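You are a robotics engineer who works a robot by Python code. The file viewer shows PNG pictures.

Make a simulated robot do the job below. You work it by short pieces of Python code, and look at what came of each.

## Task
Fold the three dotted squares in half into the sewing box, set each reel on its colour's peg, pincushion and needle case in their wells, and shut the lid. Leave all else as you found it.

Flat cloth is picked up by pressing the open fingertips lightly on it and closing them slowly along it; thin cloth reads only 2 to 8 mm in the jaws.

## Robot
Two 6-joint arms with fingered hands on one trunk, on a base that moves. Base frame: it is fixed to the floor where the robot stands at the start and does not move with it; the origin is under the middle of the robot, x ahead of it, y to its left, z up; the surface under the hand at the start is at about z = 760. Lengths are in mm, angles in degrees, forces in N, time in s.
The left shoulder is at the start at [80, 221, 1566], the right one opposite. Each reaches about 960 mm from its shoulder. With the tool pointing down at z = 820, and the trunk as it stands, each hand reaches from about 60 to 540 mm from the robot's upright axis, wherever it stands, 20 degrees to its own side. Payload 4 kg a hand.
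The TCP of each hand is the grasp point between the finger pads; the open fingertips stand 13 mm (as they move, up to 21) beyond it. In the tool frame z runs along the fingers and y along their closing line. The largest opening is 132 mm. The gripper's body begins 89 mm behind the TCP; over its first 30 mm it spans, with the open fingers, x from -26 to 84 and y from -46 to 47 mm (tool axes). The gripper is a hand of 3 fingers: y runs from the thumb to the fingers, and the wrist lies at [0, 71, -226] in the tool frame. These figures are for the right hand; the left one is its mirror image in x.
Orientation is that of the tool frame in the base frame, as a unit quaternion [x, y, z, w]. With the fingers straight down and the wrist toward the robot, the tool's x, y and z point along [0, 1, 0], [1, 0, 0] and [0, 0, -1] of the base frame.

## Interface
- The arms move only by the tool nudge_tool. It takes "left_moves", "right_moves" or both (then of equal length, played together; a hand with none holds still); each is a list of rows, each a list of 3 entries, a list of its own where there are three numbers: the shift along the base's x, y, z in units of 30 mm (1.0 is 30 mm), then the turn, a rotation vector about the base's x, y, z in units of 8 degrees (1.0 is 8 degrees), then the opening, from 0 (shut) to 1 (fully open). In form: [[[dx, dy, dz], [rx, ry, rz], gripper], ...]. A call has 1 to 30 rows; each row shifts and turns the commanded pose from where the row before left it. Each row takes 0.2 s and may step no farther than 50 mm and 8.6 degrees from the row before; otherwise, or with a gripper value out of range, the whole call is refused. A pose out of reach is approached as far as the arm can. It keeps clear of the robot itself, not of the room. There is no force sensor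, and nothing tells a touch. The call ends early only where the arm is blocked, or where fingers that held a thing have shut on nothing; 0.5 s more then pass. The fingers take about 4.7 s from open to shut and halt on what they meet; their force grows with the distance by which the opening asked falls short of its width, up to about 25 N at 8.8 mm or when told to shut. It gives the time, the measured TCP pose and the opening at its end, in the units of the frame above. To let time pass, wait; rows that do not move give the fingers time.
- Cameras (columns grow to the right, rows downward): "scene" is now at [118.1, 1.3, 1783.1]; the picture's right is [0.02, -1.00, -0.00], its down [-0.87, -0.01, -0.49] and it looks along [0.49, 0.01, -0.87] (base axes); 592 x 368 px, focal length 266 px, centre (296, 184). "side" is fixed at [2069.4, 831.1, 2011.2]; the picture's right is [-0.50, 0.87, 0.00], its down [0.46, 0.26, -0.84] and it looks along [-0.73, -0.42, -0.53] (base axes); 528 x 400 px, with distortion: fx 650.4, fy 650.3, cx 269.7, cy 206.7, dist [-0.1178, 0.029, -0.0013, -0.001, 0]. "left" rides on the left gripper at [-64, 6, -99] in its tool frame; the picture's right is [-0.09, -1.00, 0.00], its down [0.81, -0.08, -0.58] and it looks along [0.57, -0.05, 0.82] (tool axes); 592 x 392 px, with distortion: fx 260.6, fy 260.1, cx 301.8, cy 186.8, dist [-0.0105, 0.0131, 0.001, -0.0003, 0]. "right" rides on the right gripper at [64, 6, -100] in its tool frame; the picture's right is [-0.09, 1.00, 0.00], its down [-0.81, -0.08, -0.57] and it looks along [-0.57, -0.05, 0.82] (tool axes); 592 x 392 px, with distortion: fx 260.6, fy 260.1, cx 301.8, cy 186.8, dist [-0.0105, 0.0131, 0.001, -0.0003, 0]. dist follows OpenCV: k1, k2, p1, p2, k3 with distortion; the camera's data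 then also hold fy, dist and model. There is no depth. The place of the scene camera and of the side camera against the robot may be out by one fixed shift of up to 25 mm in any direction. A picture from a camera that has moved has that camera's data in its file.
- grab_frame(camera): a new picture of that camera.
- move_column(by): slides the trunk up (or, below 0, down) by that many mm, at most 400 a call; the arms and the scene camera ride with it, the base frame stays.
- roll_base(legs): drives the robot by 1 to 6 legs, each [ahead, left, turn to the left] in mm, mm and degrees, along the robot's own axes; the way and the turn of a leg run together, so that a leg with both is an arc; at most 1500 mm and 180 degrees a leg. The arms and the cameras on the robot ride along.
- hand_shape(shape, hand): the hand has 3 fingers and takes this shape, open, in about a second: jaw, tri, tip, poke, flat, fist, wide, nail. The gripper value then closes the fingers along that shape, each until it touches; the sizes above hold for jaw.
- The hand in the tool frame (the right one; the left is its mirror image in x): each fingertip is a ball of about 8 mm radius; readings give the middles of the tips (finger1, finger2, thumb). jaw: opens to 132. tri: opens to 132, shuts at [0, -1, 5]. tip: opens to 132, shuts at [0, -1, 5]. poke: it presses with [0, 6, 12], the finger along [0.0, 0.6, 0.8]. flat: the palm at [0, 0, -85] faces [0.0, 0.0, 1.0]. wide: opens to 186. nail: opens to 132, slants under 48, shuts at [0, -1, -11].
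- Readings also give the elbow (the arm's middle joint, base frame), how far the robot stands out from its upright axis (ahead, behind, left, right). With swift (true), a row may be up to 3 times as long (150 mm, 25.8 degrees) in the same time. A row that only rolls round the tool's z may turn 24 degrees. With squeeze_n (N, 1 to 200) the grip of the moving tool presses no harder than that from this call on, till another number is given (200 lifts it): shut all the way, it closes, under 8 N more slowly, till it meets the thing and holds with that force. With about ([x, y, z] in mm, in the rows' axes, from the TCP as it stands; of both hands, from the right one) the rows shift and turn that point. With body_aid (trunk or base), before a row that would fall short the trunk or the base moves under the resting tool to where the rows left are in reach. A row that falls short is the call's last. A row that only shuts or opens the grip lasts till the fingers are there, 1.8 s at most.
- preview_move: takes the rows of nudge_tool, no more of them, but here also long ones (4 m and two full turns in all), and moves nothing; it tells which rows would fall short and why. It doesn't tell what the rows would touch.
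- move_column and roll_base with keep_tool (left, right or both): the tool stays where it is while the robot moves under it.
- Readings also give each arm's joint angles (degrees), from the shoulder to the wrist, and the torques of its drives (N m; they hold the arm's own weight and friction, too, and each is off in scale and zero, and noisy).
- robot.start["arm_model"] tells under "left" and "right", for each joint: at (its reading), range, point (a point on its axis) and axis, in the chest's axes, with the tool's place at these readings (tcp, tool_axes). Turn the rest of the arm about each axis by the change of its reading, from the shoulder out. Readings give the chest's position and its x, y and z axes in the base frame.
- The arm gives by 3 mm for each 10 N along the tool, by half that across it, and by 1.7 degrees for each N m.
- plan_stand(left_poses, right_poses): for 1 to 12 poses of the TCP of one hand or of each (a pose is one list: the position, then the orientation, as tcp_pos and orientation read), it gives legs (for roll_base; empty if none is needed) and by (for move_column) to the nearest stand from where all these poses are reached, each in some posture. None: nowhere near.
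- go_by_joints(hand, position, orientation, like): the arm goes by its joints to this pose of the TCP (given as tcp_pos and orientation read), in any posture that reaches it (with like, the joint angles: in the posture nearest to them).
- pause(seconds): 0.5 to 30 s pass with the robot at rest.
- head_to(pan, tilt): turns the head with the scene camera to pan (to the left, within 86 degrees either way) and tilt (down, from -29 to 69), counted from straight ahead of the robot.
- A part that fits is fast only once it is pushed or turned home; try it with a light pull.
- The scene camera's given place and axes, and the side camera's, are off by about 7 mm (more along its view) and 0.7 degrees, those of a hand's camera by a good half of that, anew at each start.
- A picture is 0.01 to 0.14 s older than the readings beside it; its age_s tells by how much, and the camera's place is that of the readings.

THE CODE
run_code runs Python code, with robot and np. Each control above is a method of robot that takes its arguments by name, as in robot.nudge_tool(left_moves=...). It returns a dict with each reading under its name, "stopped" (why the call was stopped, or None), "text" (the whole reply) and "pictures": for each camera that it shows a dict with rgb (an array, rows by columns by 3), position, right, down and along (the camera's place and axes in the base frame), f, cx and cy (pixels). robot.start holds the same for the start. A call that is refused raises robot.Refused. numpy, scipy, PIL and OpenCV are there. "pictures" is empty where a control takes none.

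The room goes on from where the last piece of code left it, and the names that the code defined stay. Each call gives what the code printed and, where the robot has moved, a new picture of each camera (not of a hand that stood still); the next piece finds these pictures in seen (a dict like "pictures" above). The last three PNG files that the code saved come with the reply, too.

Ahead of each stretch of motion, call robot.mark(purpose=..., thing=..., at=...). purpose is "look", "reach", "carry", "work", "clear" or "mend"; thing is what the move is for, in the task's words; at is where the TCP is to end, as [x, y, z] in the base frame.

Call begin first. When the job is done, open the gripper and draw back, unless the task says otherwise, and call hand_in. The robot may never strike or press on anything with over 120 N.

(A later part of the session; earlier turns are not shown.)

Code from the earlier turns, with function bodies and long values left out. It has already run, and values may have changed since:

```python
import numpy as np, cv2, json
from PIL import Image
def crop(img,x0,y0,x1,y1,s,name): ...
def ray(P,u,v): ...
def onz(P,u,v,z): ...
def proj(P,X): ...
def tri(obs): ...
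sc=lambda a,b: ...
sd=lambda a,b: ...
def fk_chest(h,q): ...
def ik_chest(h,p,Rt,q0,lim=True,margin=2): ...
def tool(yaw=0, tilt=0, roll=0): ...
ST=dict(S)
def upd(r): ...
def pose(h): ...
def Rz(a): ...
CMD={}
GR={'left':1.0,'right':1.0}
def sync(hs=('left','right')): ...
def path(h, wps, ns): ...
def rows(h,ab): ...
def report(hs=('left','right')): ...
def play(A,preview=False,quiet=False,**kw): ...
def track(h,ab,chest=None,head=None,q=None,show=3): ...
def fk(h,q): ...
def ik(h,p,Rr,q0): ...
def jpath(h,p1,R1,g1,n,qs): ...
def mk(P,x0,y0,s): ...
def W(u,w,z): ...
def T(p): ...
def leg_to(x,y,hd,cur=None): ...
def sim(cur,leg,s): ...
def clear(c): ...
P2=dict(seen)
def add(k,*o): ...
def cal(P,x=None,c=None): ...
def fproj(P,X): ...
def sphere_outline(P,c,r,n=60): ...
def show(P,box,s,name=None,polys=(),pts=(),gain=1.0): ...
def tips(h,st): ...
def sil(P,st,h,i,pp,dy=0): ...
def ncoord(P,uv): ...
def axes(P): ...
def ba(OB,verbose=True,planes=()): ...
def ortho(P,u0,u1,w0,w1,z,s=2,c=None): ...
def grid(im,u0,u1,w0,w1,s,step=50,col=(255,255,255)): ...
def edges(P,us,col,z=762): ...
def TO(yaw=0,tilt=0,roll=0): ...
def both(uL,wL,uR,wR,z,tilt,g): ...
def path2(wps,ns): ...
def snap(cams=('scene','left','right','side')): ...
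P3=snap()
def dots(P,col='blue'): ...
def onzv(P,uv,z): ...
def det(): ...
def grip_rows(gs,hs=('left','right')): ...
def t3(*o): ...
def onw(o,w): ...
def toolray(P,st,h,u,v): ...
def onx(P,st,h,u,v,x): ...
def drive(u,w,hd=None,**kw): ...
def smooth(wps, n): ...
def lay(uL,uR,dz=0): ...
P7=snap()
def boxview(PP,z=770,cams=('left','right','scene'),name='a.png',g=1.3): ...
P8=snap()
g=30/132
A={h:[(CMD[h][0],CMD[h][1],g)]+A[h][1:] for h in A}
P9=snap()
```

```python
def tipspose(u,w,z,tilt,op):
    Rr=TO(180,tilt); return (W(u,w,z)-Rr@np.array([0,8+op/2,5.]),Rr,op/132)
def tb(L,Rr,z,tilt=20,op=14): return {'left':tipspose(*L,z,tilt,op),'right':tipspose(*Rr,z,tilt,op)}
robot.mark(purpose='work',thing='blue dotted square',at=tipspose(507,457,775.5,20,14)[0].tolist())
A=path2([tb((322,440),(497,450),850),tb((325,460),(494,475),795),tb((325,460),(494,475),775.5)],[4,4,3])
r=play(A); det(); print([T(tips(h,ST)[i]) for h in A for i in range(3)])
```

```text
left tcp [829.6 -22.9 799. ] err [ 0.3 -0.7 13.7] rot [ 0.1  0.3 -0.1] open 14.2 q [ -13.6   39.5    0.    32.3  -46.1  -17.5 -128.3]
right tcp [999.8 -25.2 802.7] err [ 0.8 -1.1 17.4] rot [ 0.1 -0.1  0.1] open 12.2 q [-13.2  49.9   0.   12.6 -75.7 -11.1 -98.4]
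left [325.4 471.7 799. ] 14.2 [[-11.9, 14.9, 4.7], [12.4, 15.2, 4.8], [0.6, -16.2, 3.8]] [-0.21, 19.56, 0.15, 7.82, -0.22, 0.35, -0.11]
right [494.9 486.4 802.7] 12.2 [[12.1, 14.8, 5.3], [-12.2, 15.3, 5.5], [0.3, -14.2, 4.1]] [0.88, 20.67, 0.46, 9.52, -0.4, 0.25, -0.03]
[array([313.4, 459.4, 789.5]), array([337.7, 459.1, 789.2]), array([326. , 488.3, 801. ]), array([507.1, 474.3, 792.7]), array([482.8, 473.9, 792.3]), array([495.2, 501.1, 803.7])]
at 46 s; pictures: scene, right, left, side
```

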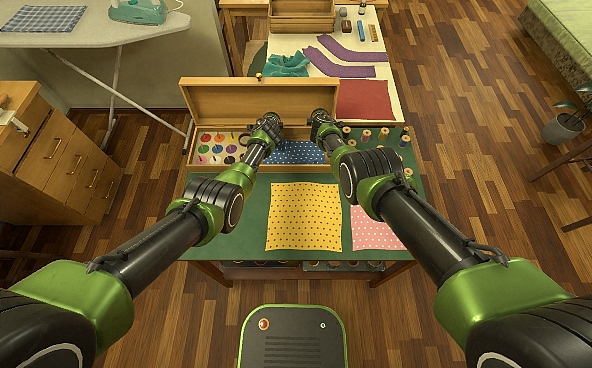

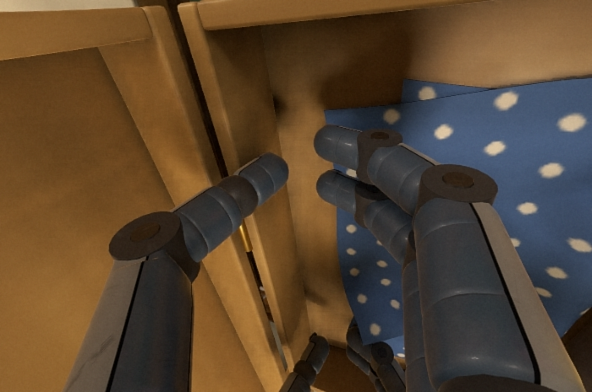

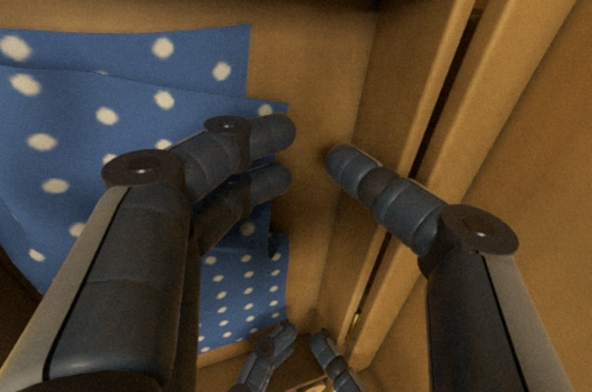

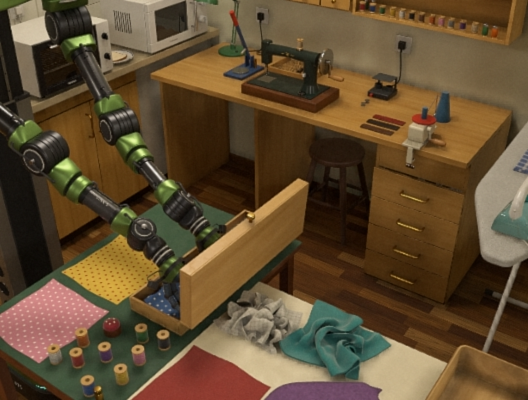

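```python
print(r['text'][-500:]); print(r['text'][:200])
r=upd(robot.move_column(by=-70,keep_tool='both')); print(r['stopped']); sync(); det(); print(ST['chest position'],ST['left_joint angles'],ST['right_joint angles'],ST['left_elbow'])
GR['left']=GR['right']=14/132
A=path2([tb((325,460),(494,475),783,20,4),tb((325,460),(494,475),775.5,20,4)],[2,2])
B=[tb((296,456),(507,457),775.5,20,4)]
r=play(A,preview=True)
```

```text
ed as far as the arm can: row 9 (row 9: the arm is stretched; short by 6.0 mm and 0.0 degrees)
left joints allow a turn about the tool's z of: [0.0, -20.0]
right joints allow a turn about the tool's z of: [0.0, 0.0]
trunk travel left (down, up): [-649.0, 191.0]
robot x, y, heading: [826.1, -815.5, 83.5]
stands out: [850.0, 290.0, 310.0, 310.0]
chest position: [827.7, -815.2, 1396.1]
chest axes: [[0.1116, 0.9938, -0.0021], [-0.9938, 0.1116, 0.0], [0.0003, 0.0021, 1.0]]
head pan, tilt: [1.0, 60.6]
clock: 46.3
left_tcp_pos: [829.6, -22.9, 799.0]
left_orientation: [0.983, -0.05, 0.006, -0.174]
left_opening: 14.2
left_shape: jaw
left_fingertips: [[-11.9, 14.9, 4.7], [12.4, 15.2, 4.8], [0.6, -16.2,
None
left [325.4 472.2 798.7] 14.2 [[-11.9, 14.9, 4.7], [12.4, 15.2, 4.8], [0.6, -16.2, 3.8]] [-0.32, 19.49, 0.11, 7.83, -0.33, 0.44, -0.11]
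right [494.6 486.1 801.5] 15.1 [[12.1, 14.8, 5.3], [-12.2, 15.3, 5.5], [0.0, -17.8, 4.0]] [1.13, 21.78, 0.27, 8.45, -0.35, -0.2, 0.07]
[827.8, -814.4, 1395.8] [-13.6, 39.4, 0.0, 32.6, -45.7, -17.6, -128.7] [-13.2, 51.2, 0.0, 9.8, -82.9, -10.8, -91.1] [708.0, -463.0, 1130.0]
right hand would fall short: row 2, 4 (row 2: the arm is stretched; short by 5.0 mm and 0.0 degrees; the last pose is in reach with the trunk moved by -150.0 mm; with body_aid the robot looks for a place from which the rows are in reach)
left fingertips at the last pose, as now bent (base frame): [[816.0, -38.0, 774.0], [840.0, -40.0, 774.0], [831.0, -11.0, 785.0]]
right fingertips at the last pose, as now bent (base frame): [[1010.0, -42.0, 777.0], [986.0, -40.0, 777.0], [1001.0, -11.0, 789.0]]
at 48 s; pictures: scene, right, side
```

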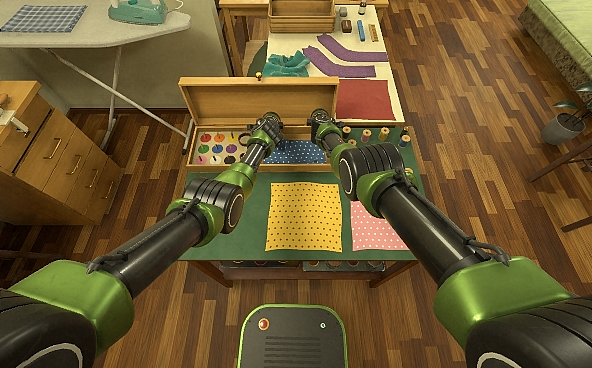

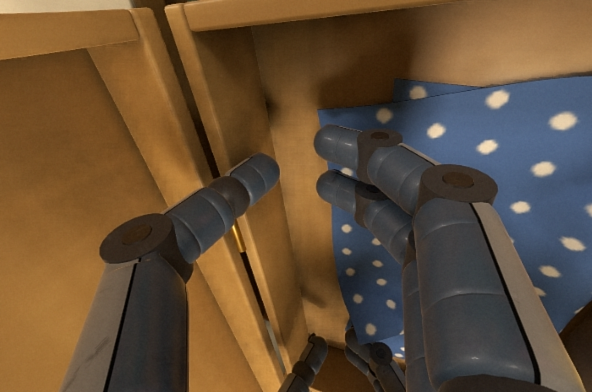

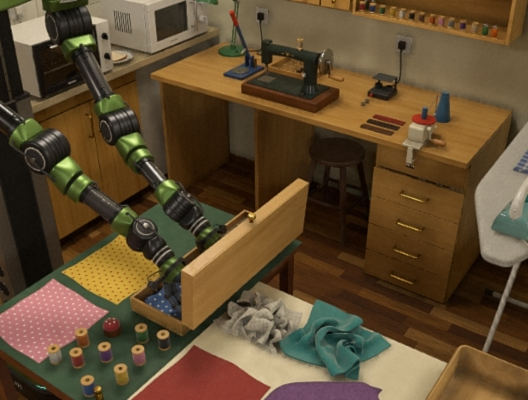

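```python
print(r['text'][:0])
robot.mark(purpose='mend',thing='blue dotted square',at=tipspose(494,460,815,20,4)[0].tolist())
A={'right':path('right',[tipspose(494,460,815,20,4)],[3])}
r=play(A)
if ST['right_joint angles'][3]>20:
    r=upd(robot.move_column(by=-80,keep_tool='both')); print(r['stopped'],r['text'][-900:]); sync(); det()
```

```text
right tcp [997.8 -43.  825.6] err [0.8 0.7 2.5] rot [-0.   0.  -0.4] open 4.5 q [ -13.7   35.4    0.    44.8  -30.2  -23.5 -145.2]
None w
left_fingertips: [[-11.9, 14.9, 4.7], [12.4, 15.2, 4.8], [0.6, -16.2, 3.8]]
left_joint angles: [-13.6, 33.2, 0.0, 57.5, -23.1, -33.4, -153.5]
left_joint torques: [-0.3, 19.17, 0.18, 8.4, -0.26, 0.57, -0.09]
left_elbow: [698.0, -491.0, 1023.0]
right_tcp_pos: [998.0, -43.8, 826.2]
right_orientation: [0.984, -0.052, 0.009, -0.173]
right_opening: 4.3
right_shape: jaw
right_fingertips: [[12.5, 9.2, 5.7], [-12.4, 10.0, 5.2], [0.8, -10.4, 3.1]]
right_joint angles: [-13.7, 32.6, 0.0, 63.1, -19.1, -37.8, -158.0]
right_joint torques: [-0.08, 16.54, 0.63, 8.29, -0.12, 0.37, 0.01]
right_elbow: [1026.0, -531.0, 1020.0]
trunk travel left (down, up): [-568.0, 272.0]
robot x, y, heading: [826.1, -815.4, 83.5]
stands out: [840.0, 290.0, 310.0, 310.0]
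chest position: [827.9, -813.4, 1315.8]
chest axes: [[0.1115, 0.9938, -0.0036], [-0.9938, 0.1115, 0.0], [0.0004, 0.0036, 1.0]]
head pan, tilt: [1.0, 60.6]
left [325.2 472.1 799.3] 14.2 [[-11.9, 14.9, 4.7], [12.4, 15.2, 4.8], [0.6, -16.2, 3.8]] [-0.3, 19.17, 0.18, 8.4, -0.26, 0.57, -0.09]
right [495.  467.7 826.2] 4.3 [[12.5, 9.2, 5.7], [-12.4, 10.0, 5.2], [0.8, -10.4, 3.1]] [-0.08, 16.54, 0.63, 8.29, -0.12, 0.37, 0.01]
at 51 s; pictures: scene, right, side
```

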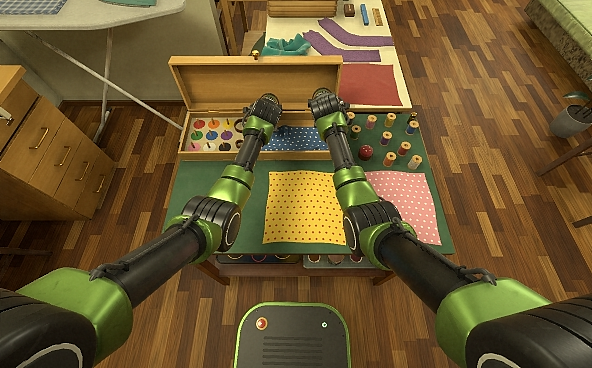

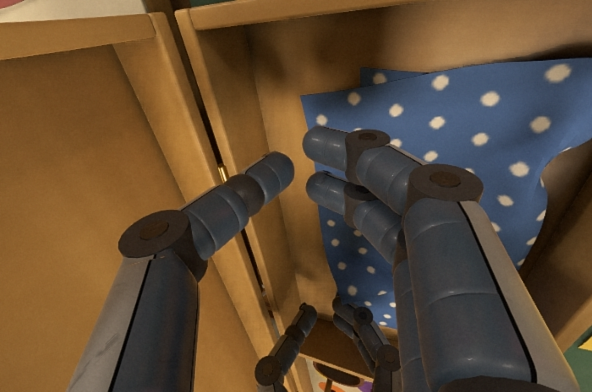

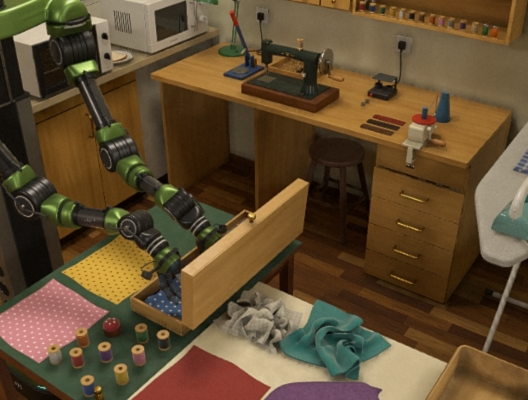

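```python
def ok(A):
    good=True
    for h in A:
        q=np.array(ST[h+'_joint angles'])
        for i,(p,Rr,g) in enumerate(A[h]):
            q,e=ik(h,p,Rr,q)
            if e>0.5 or q[3]<22: print('!!',h,i,q,e); good=False
    return good
robot.mark(purpose='work',thing='blue dotted square',at=tipspose(507,457,775.5,20,4)[0].tolist())
A=path2([tb((325,460),(494,475),784,20,4),tb((325,460),(494,475),775,20,4)],[3,2])
if ok(A):
    r=play(A); det(); print([T(tips(h,ST)[i]) for h in A for i in range(3)])
```

```text
left tcp [829.4 -27.4 783.9] err [ 0.6 -0.5  0.8] rot [ 0.1 -0.2 -0. ] open 2.9 q [ -13.6   32.8    0.    55.4  -24.2  -31.  -151.6]
right tcp [998.8 -28.7 784.8] err [0.3 0.1 1.7] rot [ 0.4 -0.1  0.2] open 3.8 q [ -13.3   36.6    0.    48.9  -24.   -27.6 -152.3]
left [325.6 467.2 783.9] 2.9 [[-12.3, 9.6, 4.6], [12.3, 9.3, 5.4], [-0.2, -10.6, 3.9]] [-0.19, 16.27, 0.06, 5.67, -0.15, 0.14, -0.09]
right [494.3 482.8 784.8] 3.8 [[11.2, 9.0, 4.7], [-12.1, 9.5, 5.8], [0.8, -10.4, 3.1]] [-0.42, 15.21, 0.12, 6.08, -0.03, 0.01, -0.07]
[array([313.3, 459.8, 776.3]), array([337.9, 460.4, 775.7]), array([325.4, 478.5, 783.9]), array([505.5, 476. , 777.3]), array([482.2, 475.9, 776. ]), array([495.1, 493.6, 785.5])]
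at 54 s; pictures: scene, right, left, side
```

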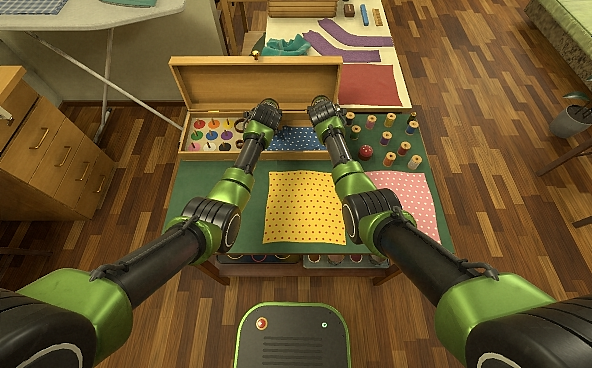

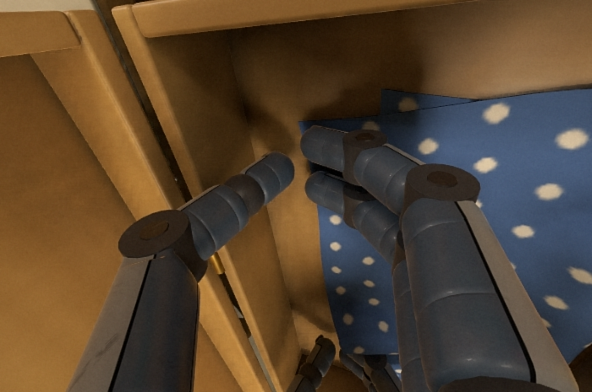

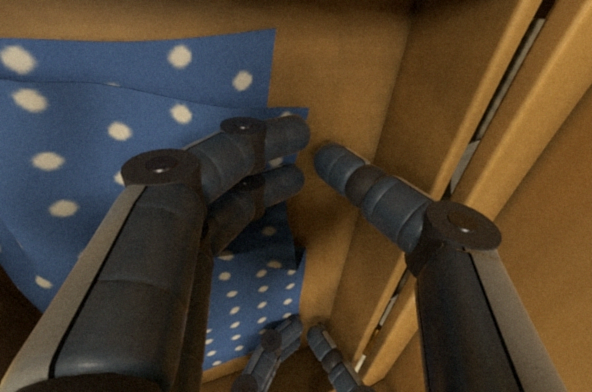

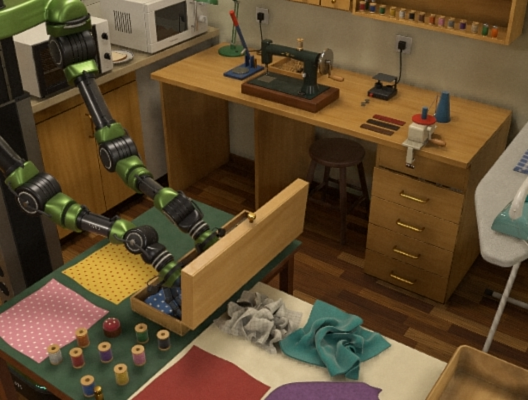

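```python
A=path2([tb((297,455),(506,459),775.6,20,4),tb((297,455),(506,459),790,20,4),tb((305,400),(504,400),870,10,20)],[6,2,4])
if ok(A):
    r=play(A); det()
```

```text
left tcp [805.6 -75.3 877.2] err [ 1.7  0.2 -0.8] rot [-0.3 -0.4  0. ] open 18.7 q [ -12.1   30.1    0.    79.4  -11.   -60.7 -166. ]
right tcp [1002.2  -95.3  877.9] err [ 0.3 -0.  -0.1] rot [0.1 0.1 0.1] open 19.3 q [ -13.    30.7    0.    78.6  -10.7  -60.1 -166.6]
left [306.7 417.2 877.2] 18.7 [[-12.5, 17.9, 4.7], [11.6, 18.0, 5.5], [0.5, -18.5, 4.1]] [-0.17, 17.84, 0.11, 8.49, -0.2, 0.49, -0.11]
right [504.3 416.8 877.9] 19.3 [[11.6, 18.5, 4.7], [-12.0, 18.1, 4.7], [0.3, -18.9, 3.2]] [-0.83, 14.97, 0.9, 8.86, -0.05, 0.25, 0.01]
at 58 s; pictures: scene, right, left, side
```

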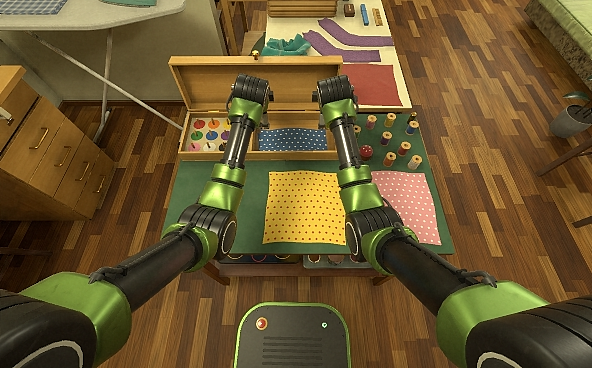

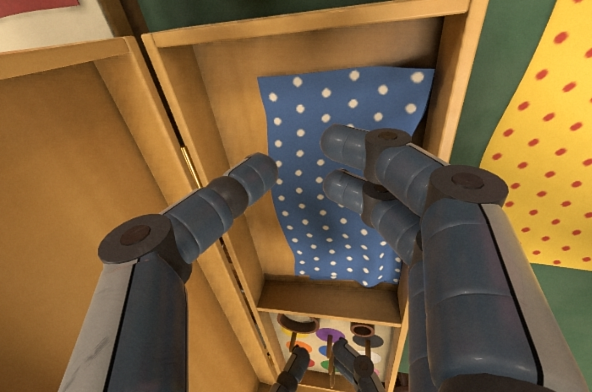

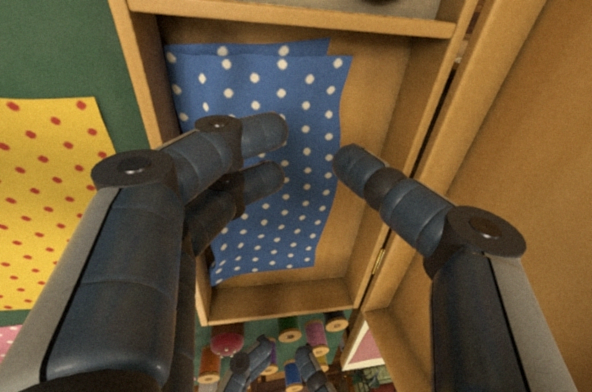

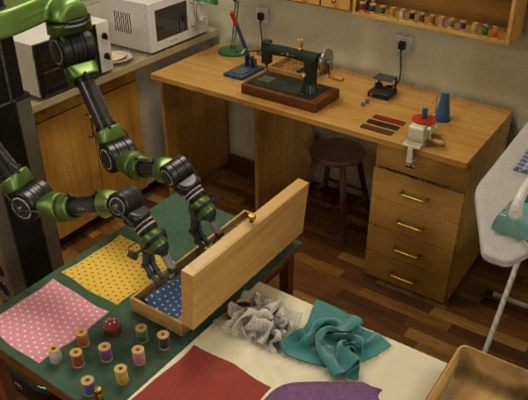

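```python
P10=snap(); boxview(P10)
```

```text
at 58 s; pictures: a.png
```

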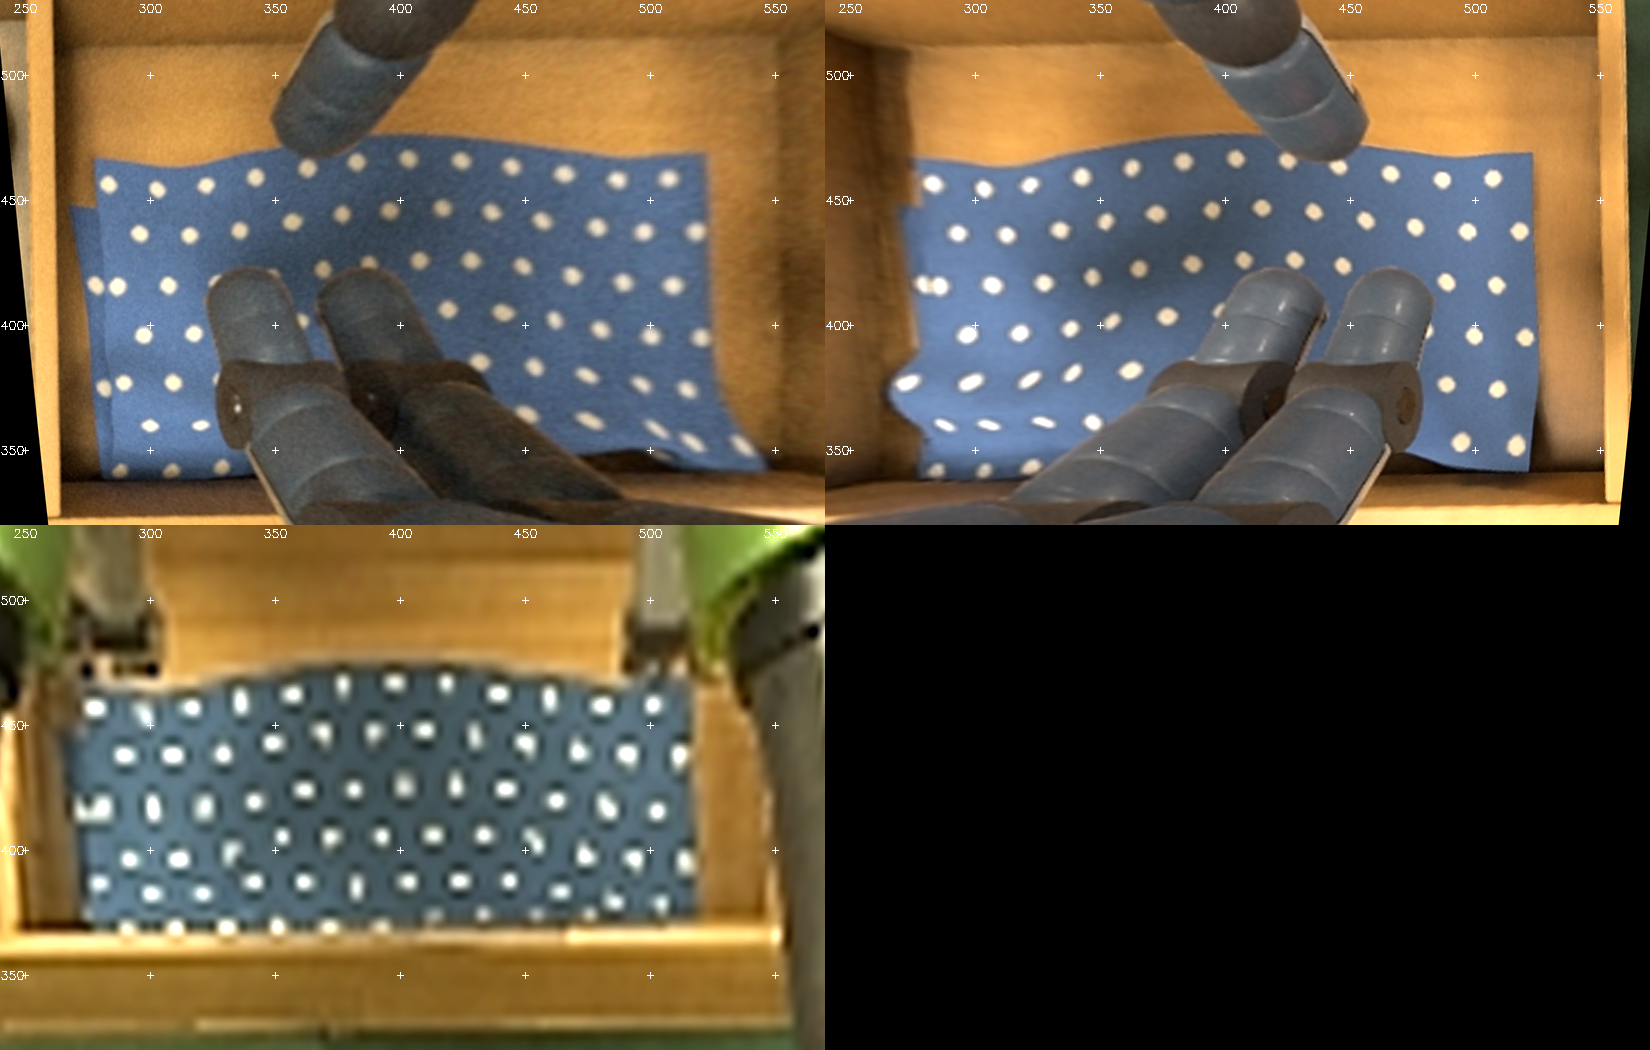

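```python
a=grid(ortho(P10['scene'],290,890,0,320,761.5,2.5),290,890,0,320,2.5); b=grid(ortho(P2['right'],290,890,0,320,761.5,2.5),290,890,0,320,2.5)
c=grid(ortho(P3['scene'],290,890,0,320,761.5,2.5),290,890,0,320,2.5)
Image.fromarray(np.vstack([a,b])).save('a.png'); Image.fromarray(np.vstack([c,grid(ortho(P7['right'],290,890,0,320,761.5,2.5),290,890,0,320,2.5)])).save('b.png')
```

```text
at 58 s; pictures: a.png, b.png
```

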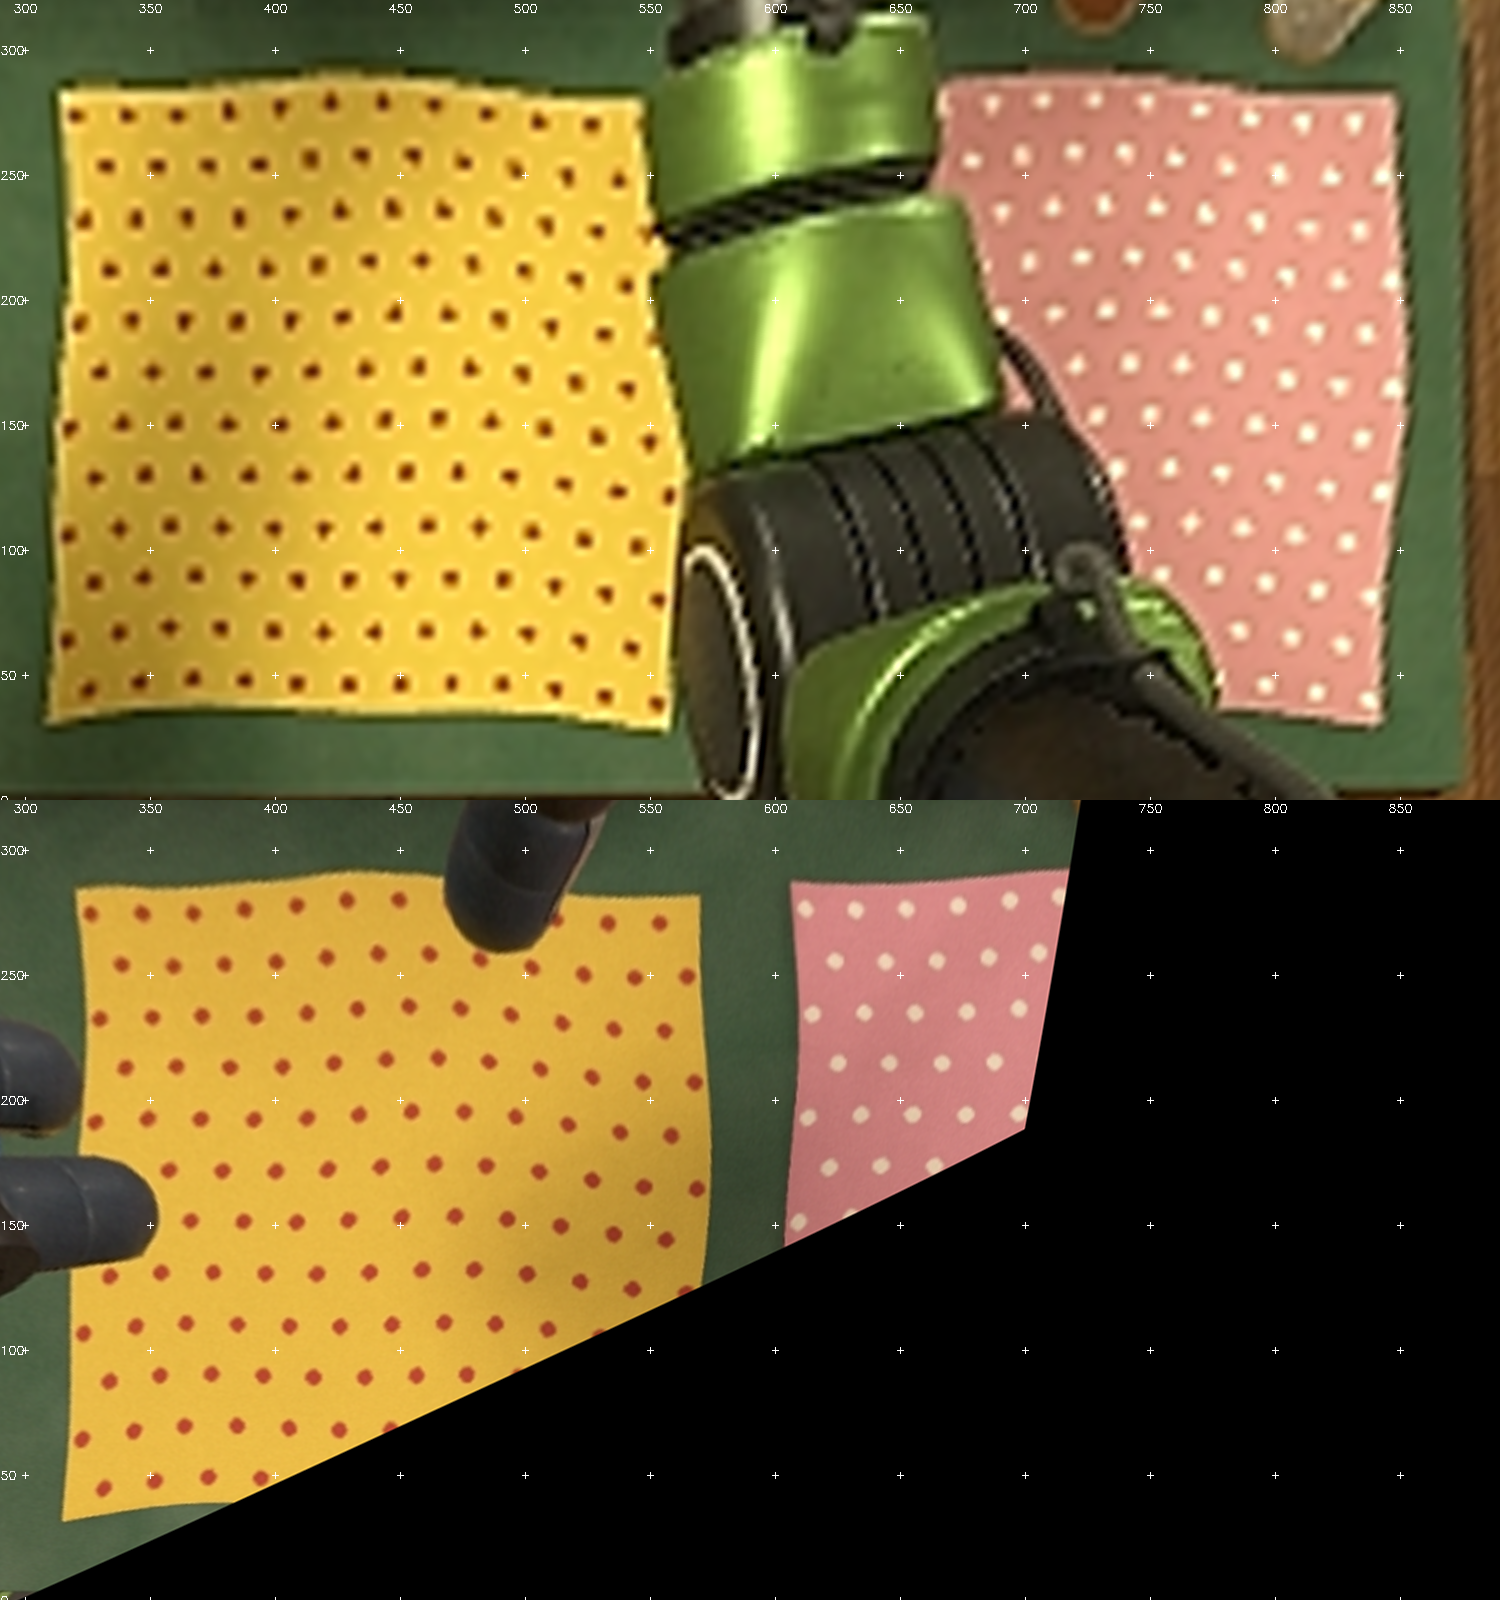

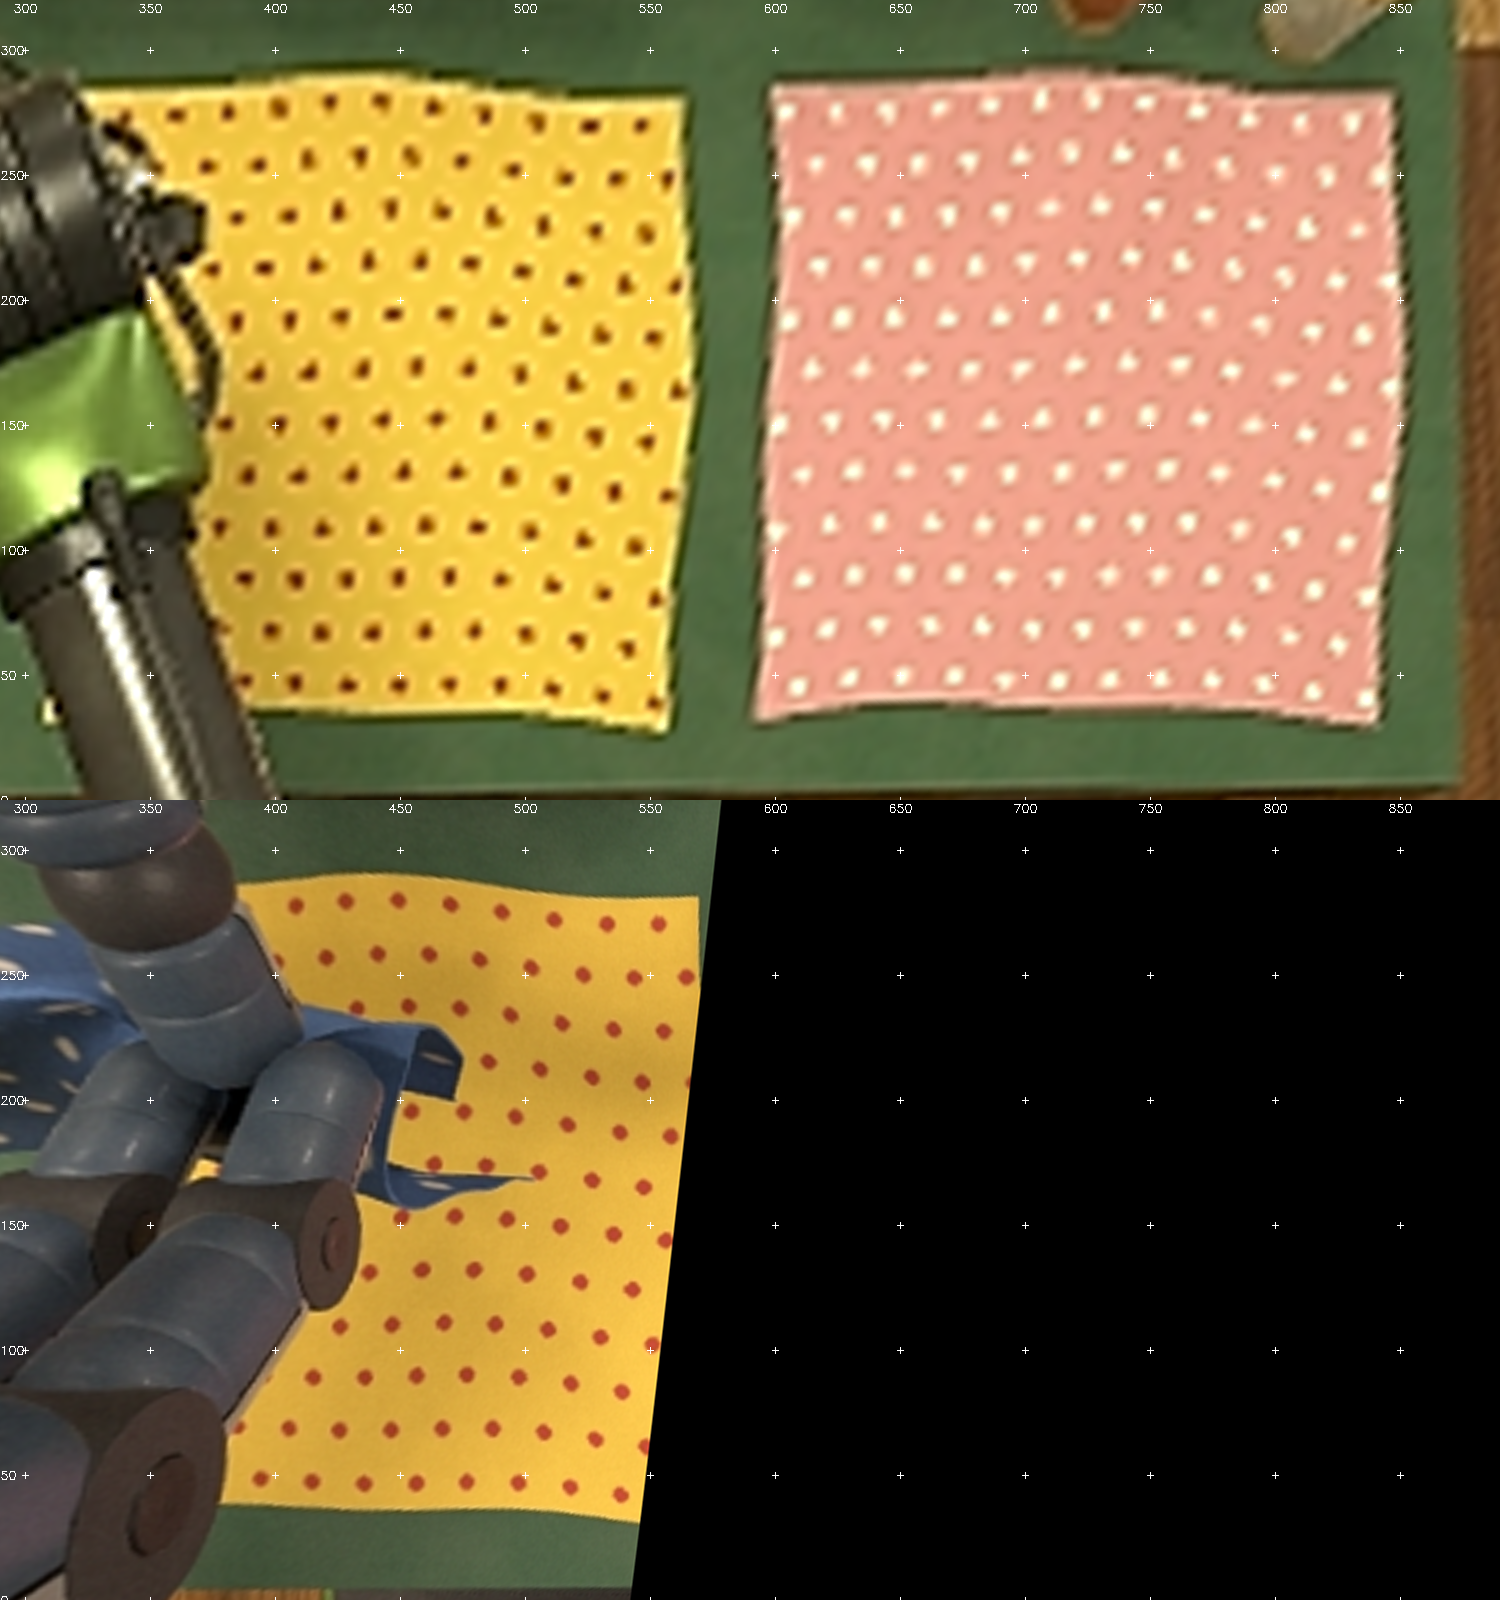

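```python
robot.mark(purpose='reach',thing='yellow dotted square',at=W(545,164,773).tolist())
g=44/132
def sm2(wps,n): return {h:smooth([(CMD[h][0],CMD[h][1],GR[h])]+[w[h] for w in wps],n) for h in ('left','right')}
A=sm2([both(325,280,523,280,868,3,g),both(345,185,541,182,825,-1,g),both(349,167.5,545,164,790,-1.5,g),both(349,167.5,545,164,779,-1.5,g)],12)
for h in A: A[h]+= [(A[h][-1][0]-[0,0,dz],A[h][-1][1],g) for dz in (3.5,6.3)]
for h in A: track(h,A[h],show=20)
if ok(A): r=play(A); det()
```

```text
left 0 [ -12.4   28.5    0.    81.8  -11.2  -62.4 -166. ] 0.0 elb [ 685.7 -512.6 1005.6]
left 13 [ -25.4    0.1    0.   105.9  -16.8  -71.4 -153.4] 0.0 elb [ 637.4 -680.4  941.7]
right 0 [ -13.2   29.2    0.    80.6  -10.6  -61.8 -166.8] 0.0 elb [1030.8 -548.7 1008.3]
right 13 [ -13.8   -4.     0.   110.2   -8.6  -68.9 -166.6] 0.0 elb [1054.4 -751.4  939.8]
left tcp [ 824.7 -327.8  775.3] err [1.8 0.2 2.6] rot [ 0.3 -0.1  0.1] open 42.1 q [ -25.7    0.1    0.   106.5  -17.1  -71.5 -153.1]
right tcp [1017.8 -350.6  775.4] err [0.2 0.3 2.7] rot [ 0.8  0.3 -0. ] open 43.0 q [ -13.6   -4.5    0.   111.3   -8.4  -68.4 -166.6]
left [350.8 167.9 775.3] 42.1 [[-12.7, 30.0, 5.7], [11.7, 30.1, 6.3], [-0.2, -31.3, 3.8]] [-0.11, 5.86, 0.07, 5.75, -0.36, -0.08, -0.08]
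right [545.2 164.4 775.4] 43.0 [[12.1, 29.9, 5.4], [-11.8, 29.1, 6.4], [0.1, -31.7, 3.8]] [-0.01, 3.87, 0.63, 5.98, -0.1, -0.3, 0.04]
at 61 s; pictures: scene, right, left, side
```

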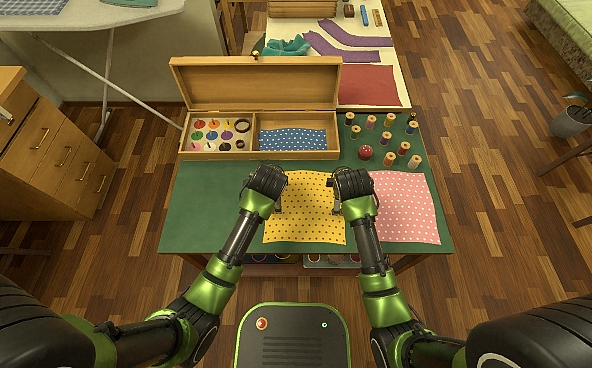

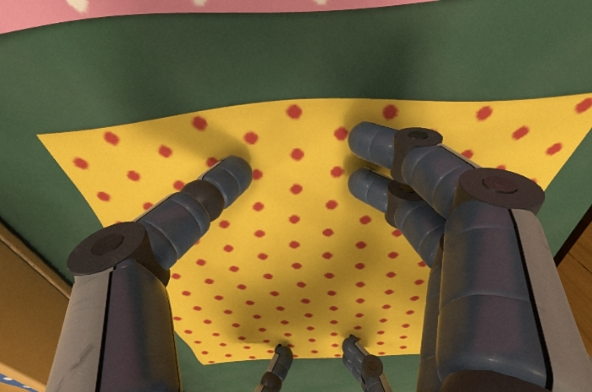

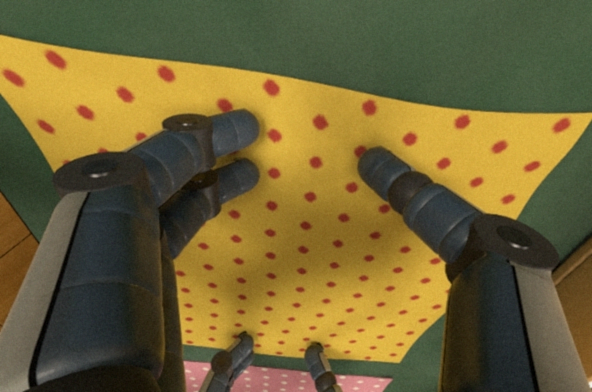

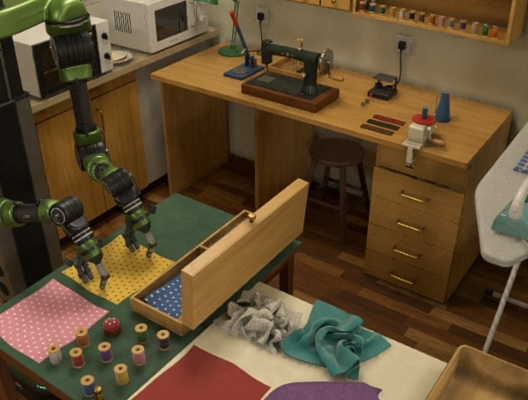

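```python
robot.mark(purpose='work',thing='yellow dotted square',at=W(545,164,773).tolist())
r=play(grip_rows([0])); det()
```

```text
STOPPED stopped in row 1 (right hand): the held thing left the tool; the commanded pose is now the measured one
left tcp [ 825.  -328.6  773.9] err [ 2.1 -0.6  1.2] rot [-0.1 -0.1  0.2] open 0.0 q [ -25.8    0.2    0.   106.3  -17.   -71.9 -153.1]
right tcp [1018.1 -349.4  776.5] err [0.5 1.5 3.8] rot [ 0.6  0.4 -0. ] open 0.0 q [ -13.5   -4.3    0.   111.4   -8.3  -68.8 -166.7]
left [351.1 167.1 773.9] 0.0 [[-11.4, 7.6, 0.7], [12.0, -0.6, 3.9], [0.7, 1.9, -0.2]] [-0.36, 9.14, 0.08, 7.4, -0.48, 0.61, -0.02]
right [545.4 165.6 776.5] 0.0 [[11.7, 1.2, 5.9], [-11.6, 0.5, 6.5], [0.5, -10.2, 4.5]] [-0.33, 2.78, 0.99, 6.18, 0.18, -0.4, -0.01]
at 64 s; pictures: scene, right, left, side
```

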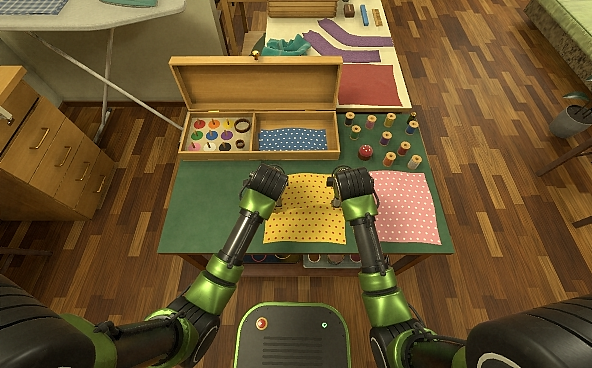

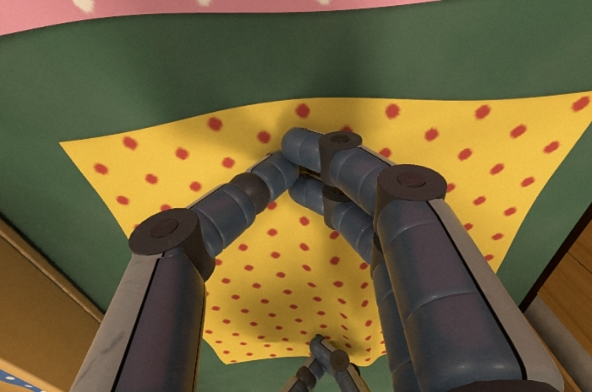

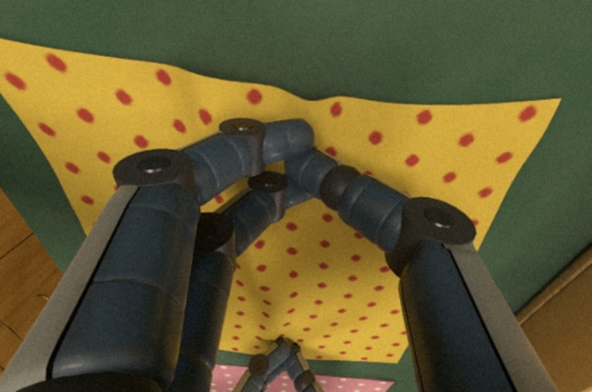

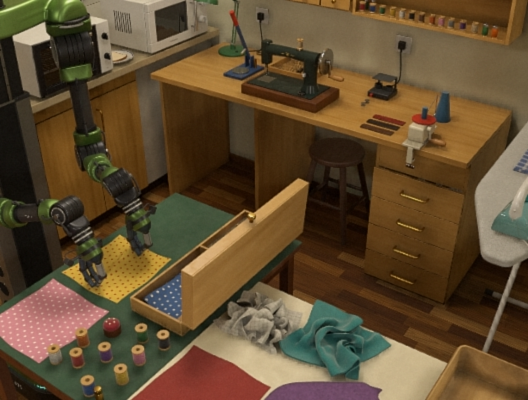

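```python
def clothview(PP,u0):
    Image.fromarray(np.hstack([grid(ortho(PP[c],u0,u0+320,0,320,761.5,2.5),u0,u0+320,0,320,2.5) for c in ('left','right')])).save('a.png')
P11=snap(); clothview(P11,285)
```

```text
at 64 s; pictures: a.png
```

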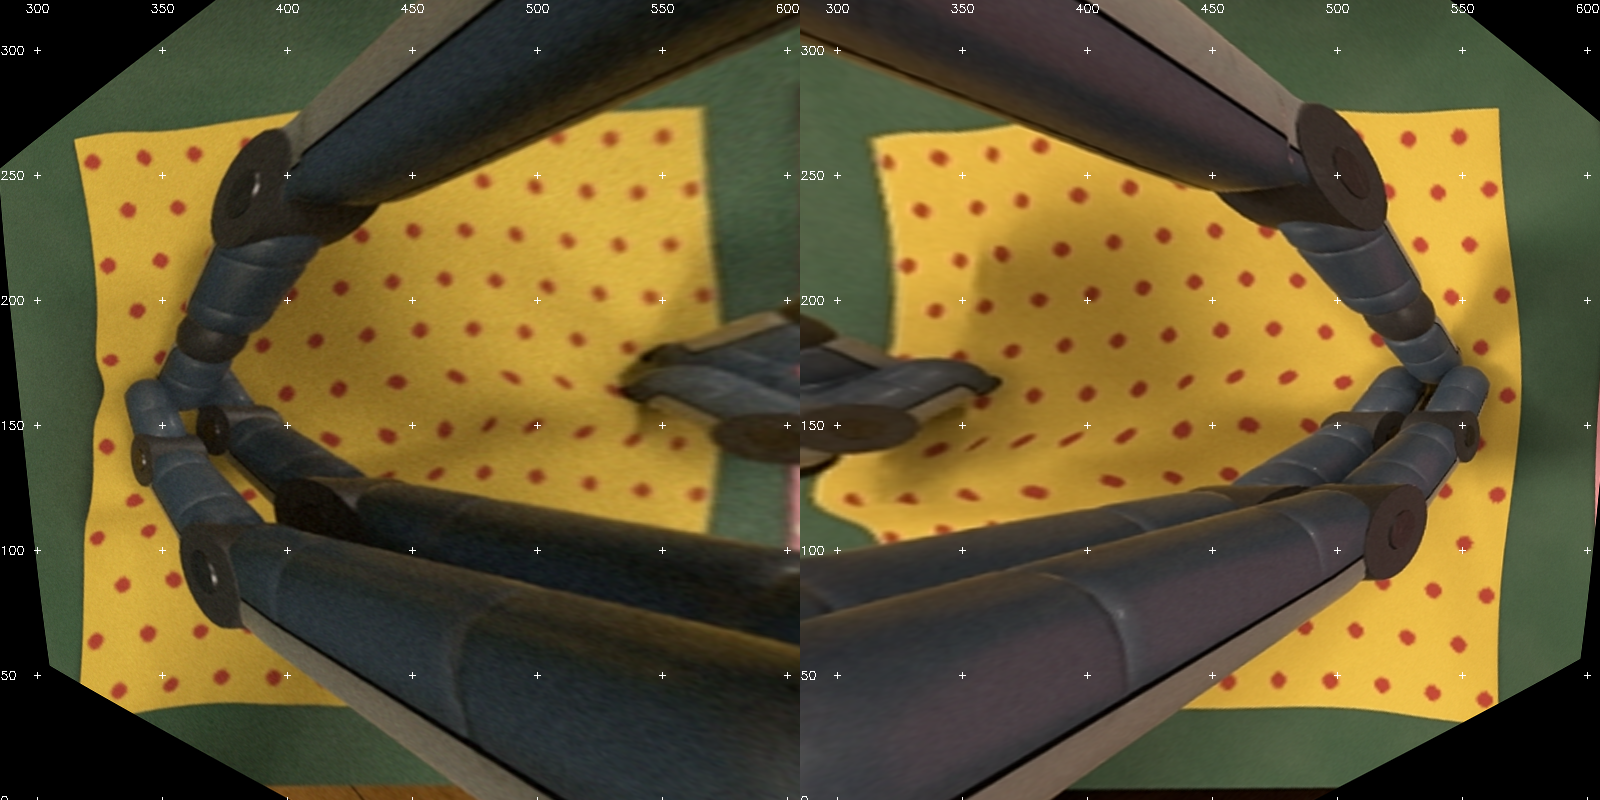

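```python
sync(); GR['left']=GR['right']=0
robot.mark(purpose='mend',thing='yellow dotted square',at=W(545,160,773).tolist())
g=50/132
A=path2([both(350,166,545,165,786,-1,0),both(349,158,545,161,796,0,g),both(349,158,545,161,796,0,g)],[1,2,1])
r=play(A); det()
```

```text
left tcp [ 822.1 -337.6  795.8] err [ 0.1 -0.2 -0.2] rot [-0.  -0.1  0.2] open 50.0 q [ -26.6   -1.4    0.   111.5  -18.   -74.1 -153.2]
right tcp [1017.5 -355.1  794.3] err [ 0.2 -1.2 -1.7] rot [-0.  -0.2 -0. ] open 48.8 q [ -14.3   -5.     0.   115.    -9.4  -71.  -166.6]
left [349.1 157.9 795.8] 50.0 [[-11.4, 32.1, 5.5], [12.0, 32.9, 6.0], [-0.1, -34.9, 4.3]] [-0.2, 8.77, 0.2, 7.75, -0.33, 0.37, -0.08]
right [545.3 159.9 794.3] 48.8 [[12.5, 32.9, 4.5], [-12.0, 33.1, 4.9], [-0.3, -34.3, 4.3]] [0.25, 6.57, 0.53, 8.3, -0.12, 0.15, 0.03]
at 66 s; pictures: scene, right, left, side
```

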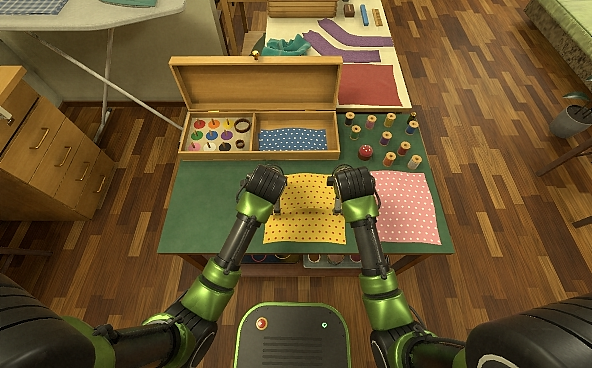

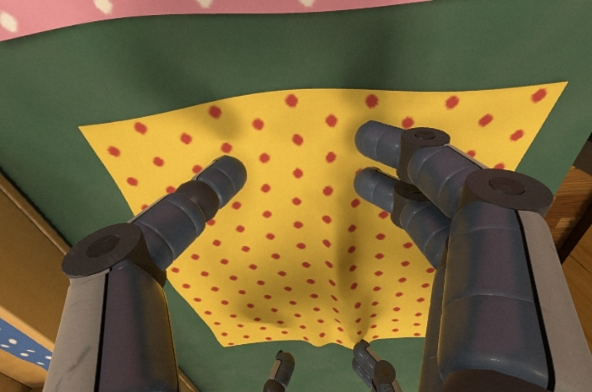

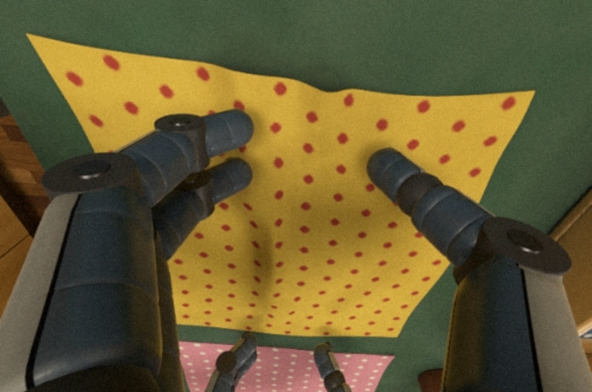

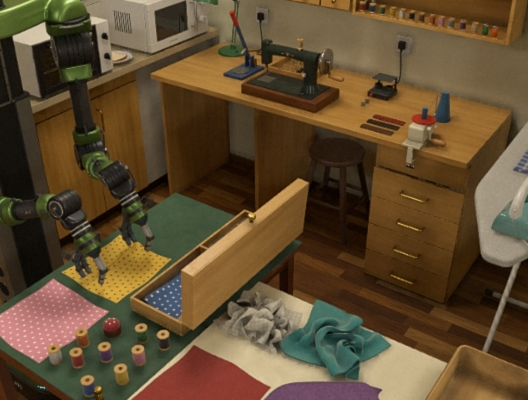

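```python
P12=snap(); clothview(P12,285)
```

```text
at 66 s; pictures: a.png
```

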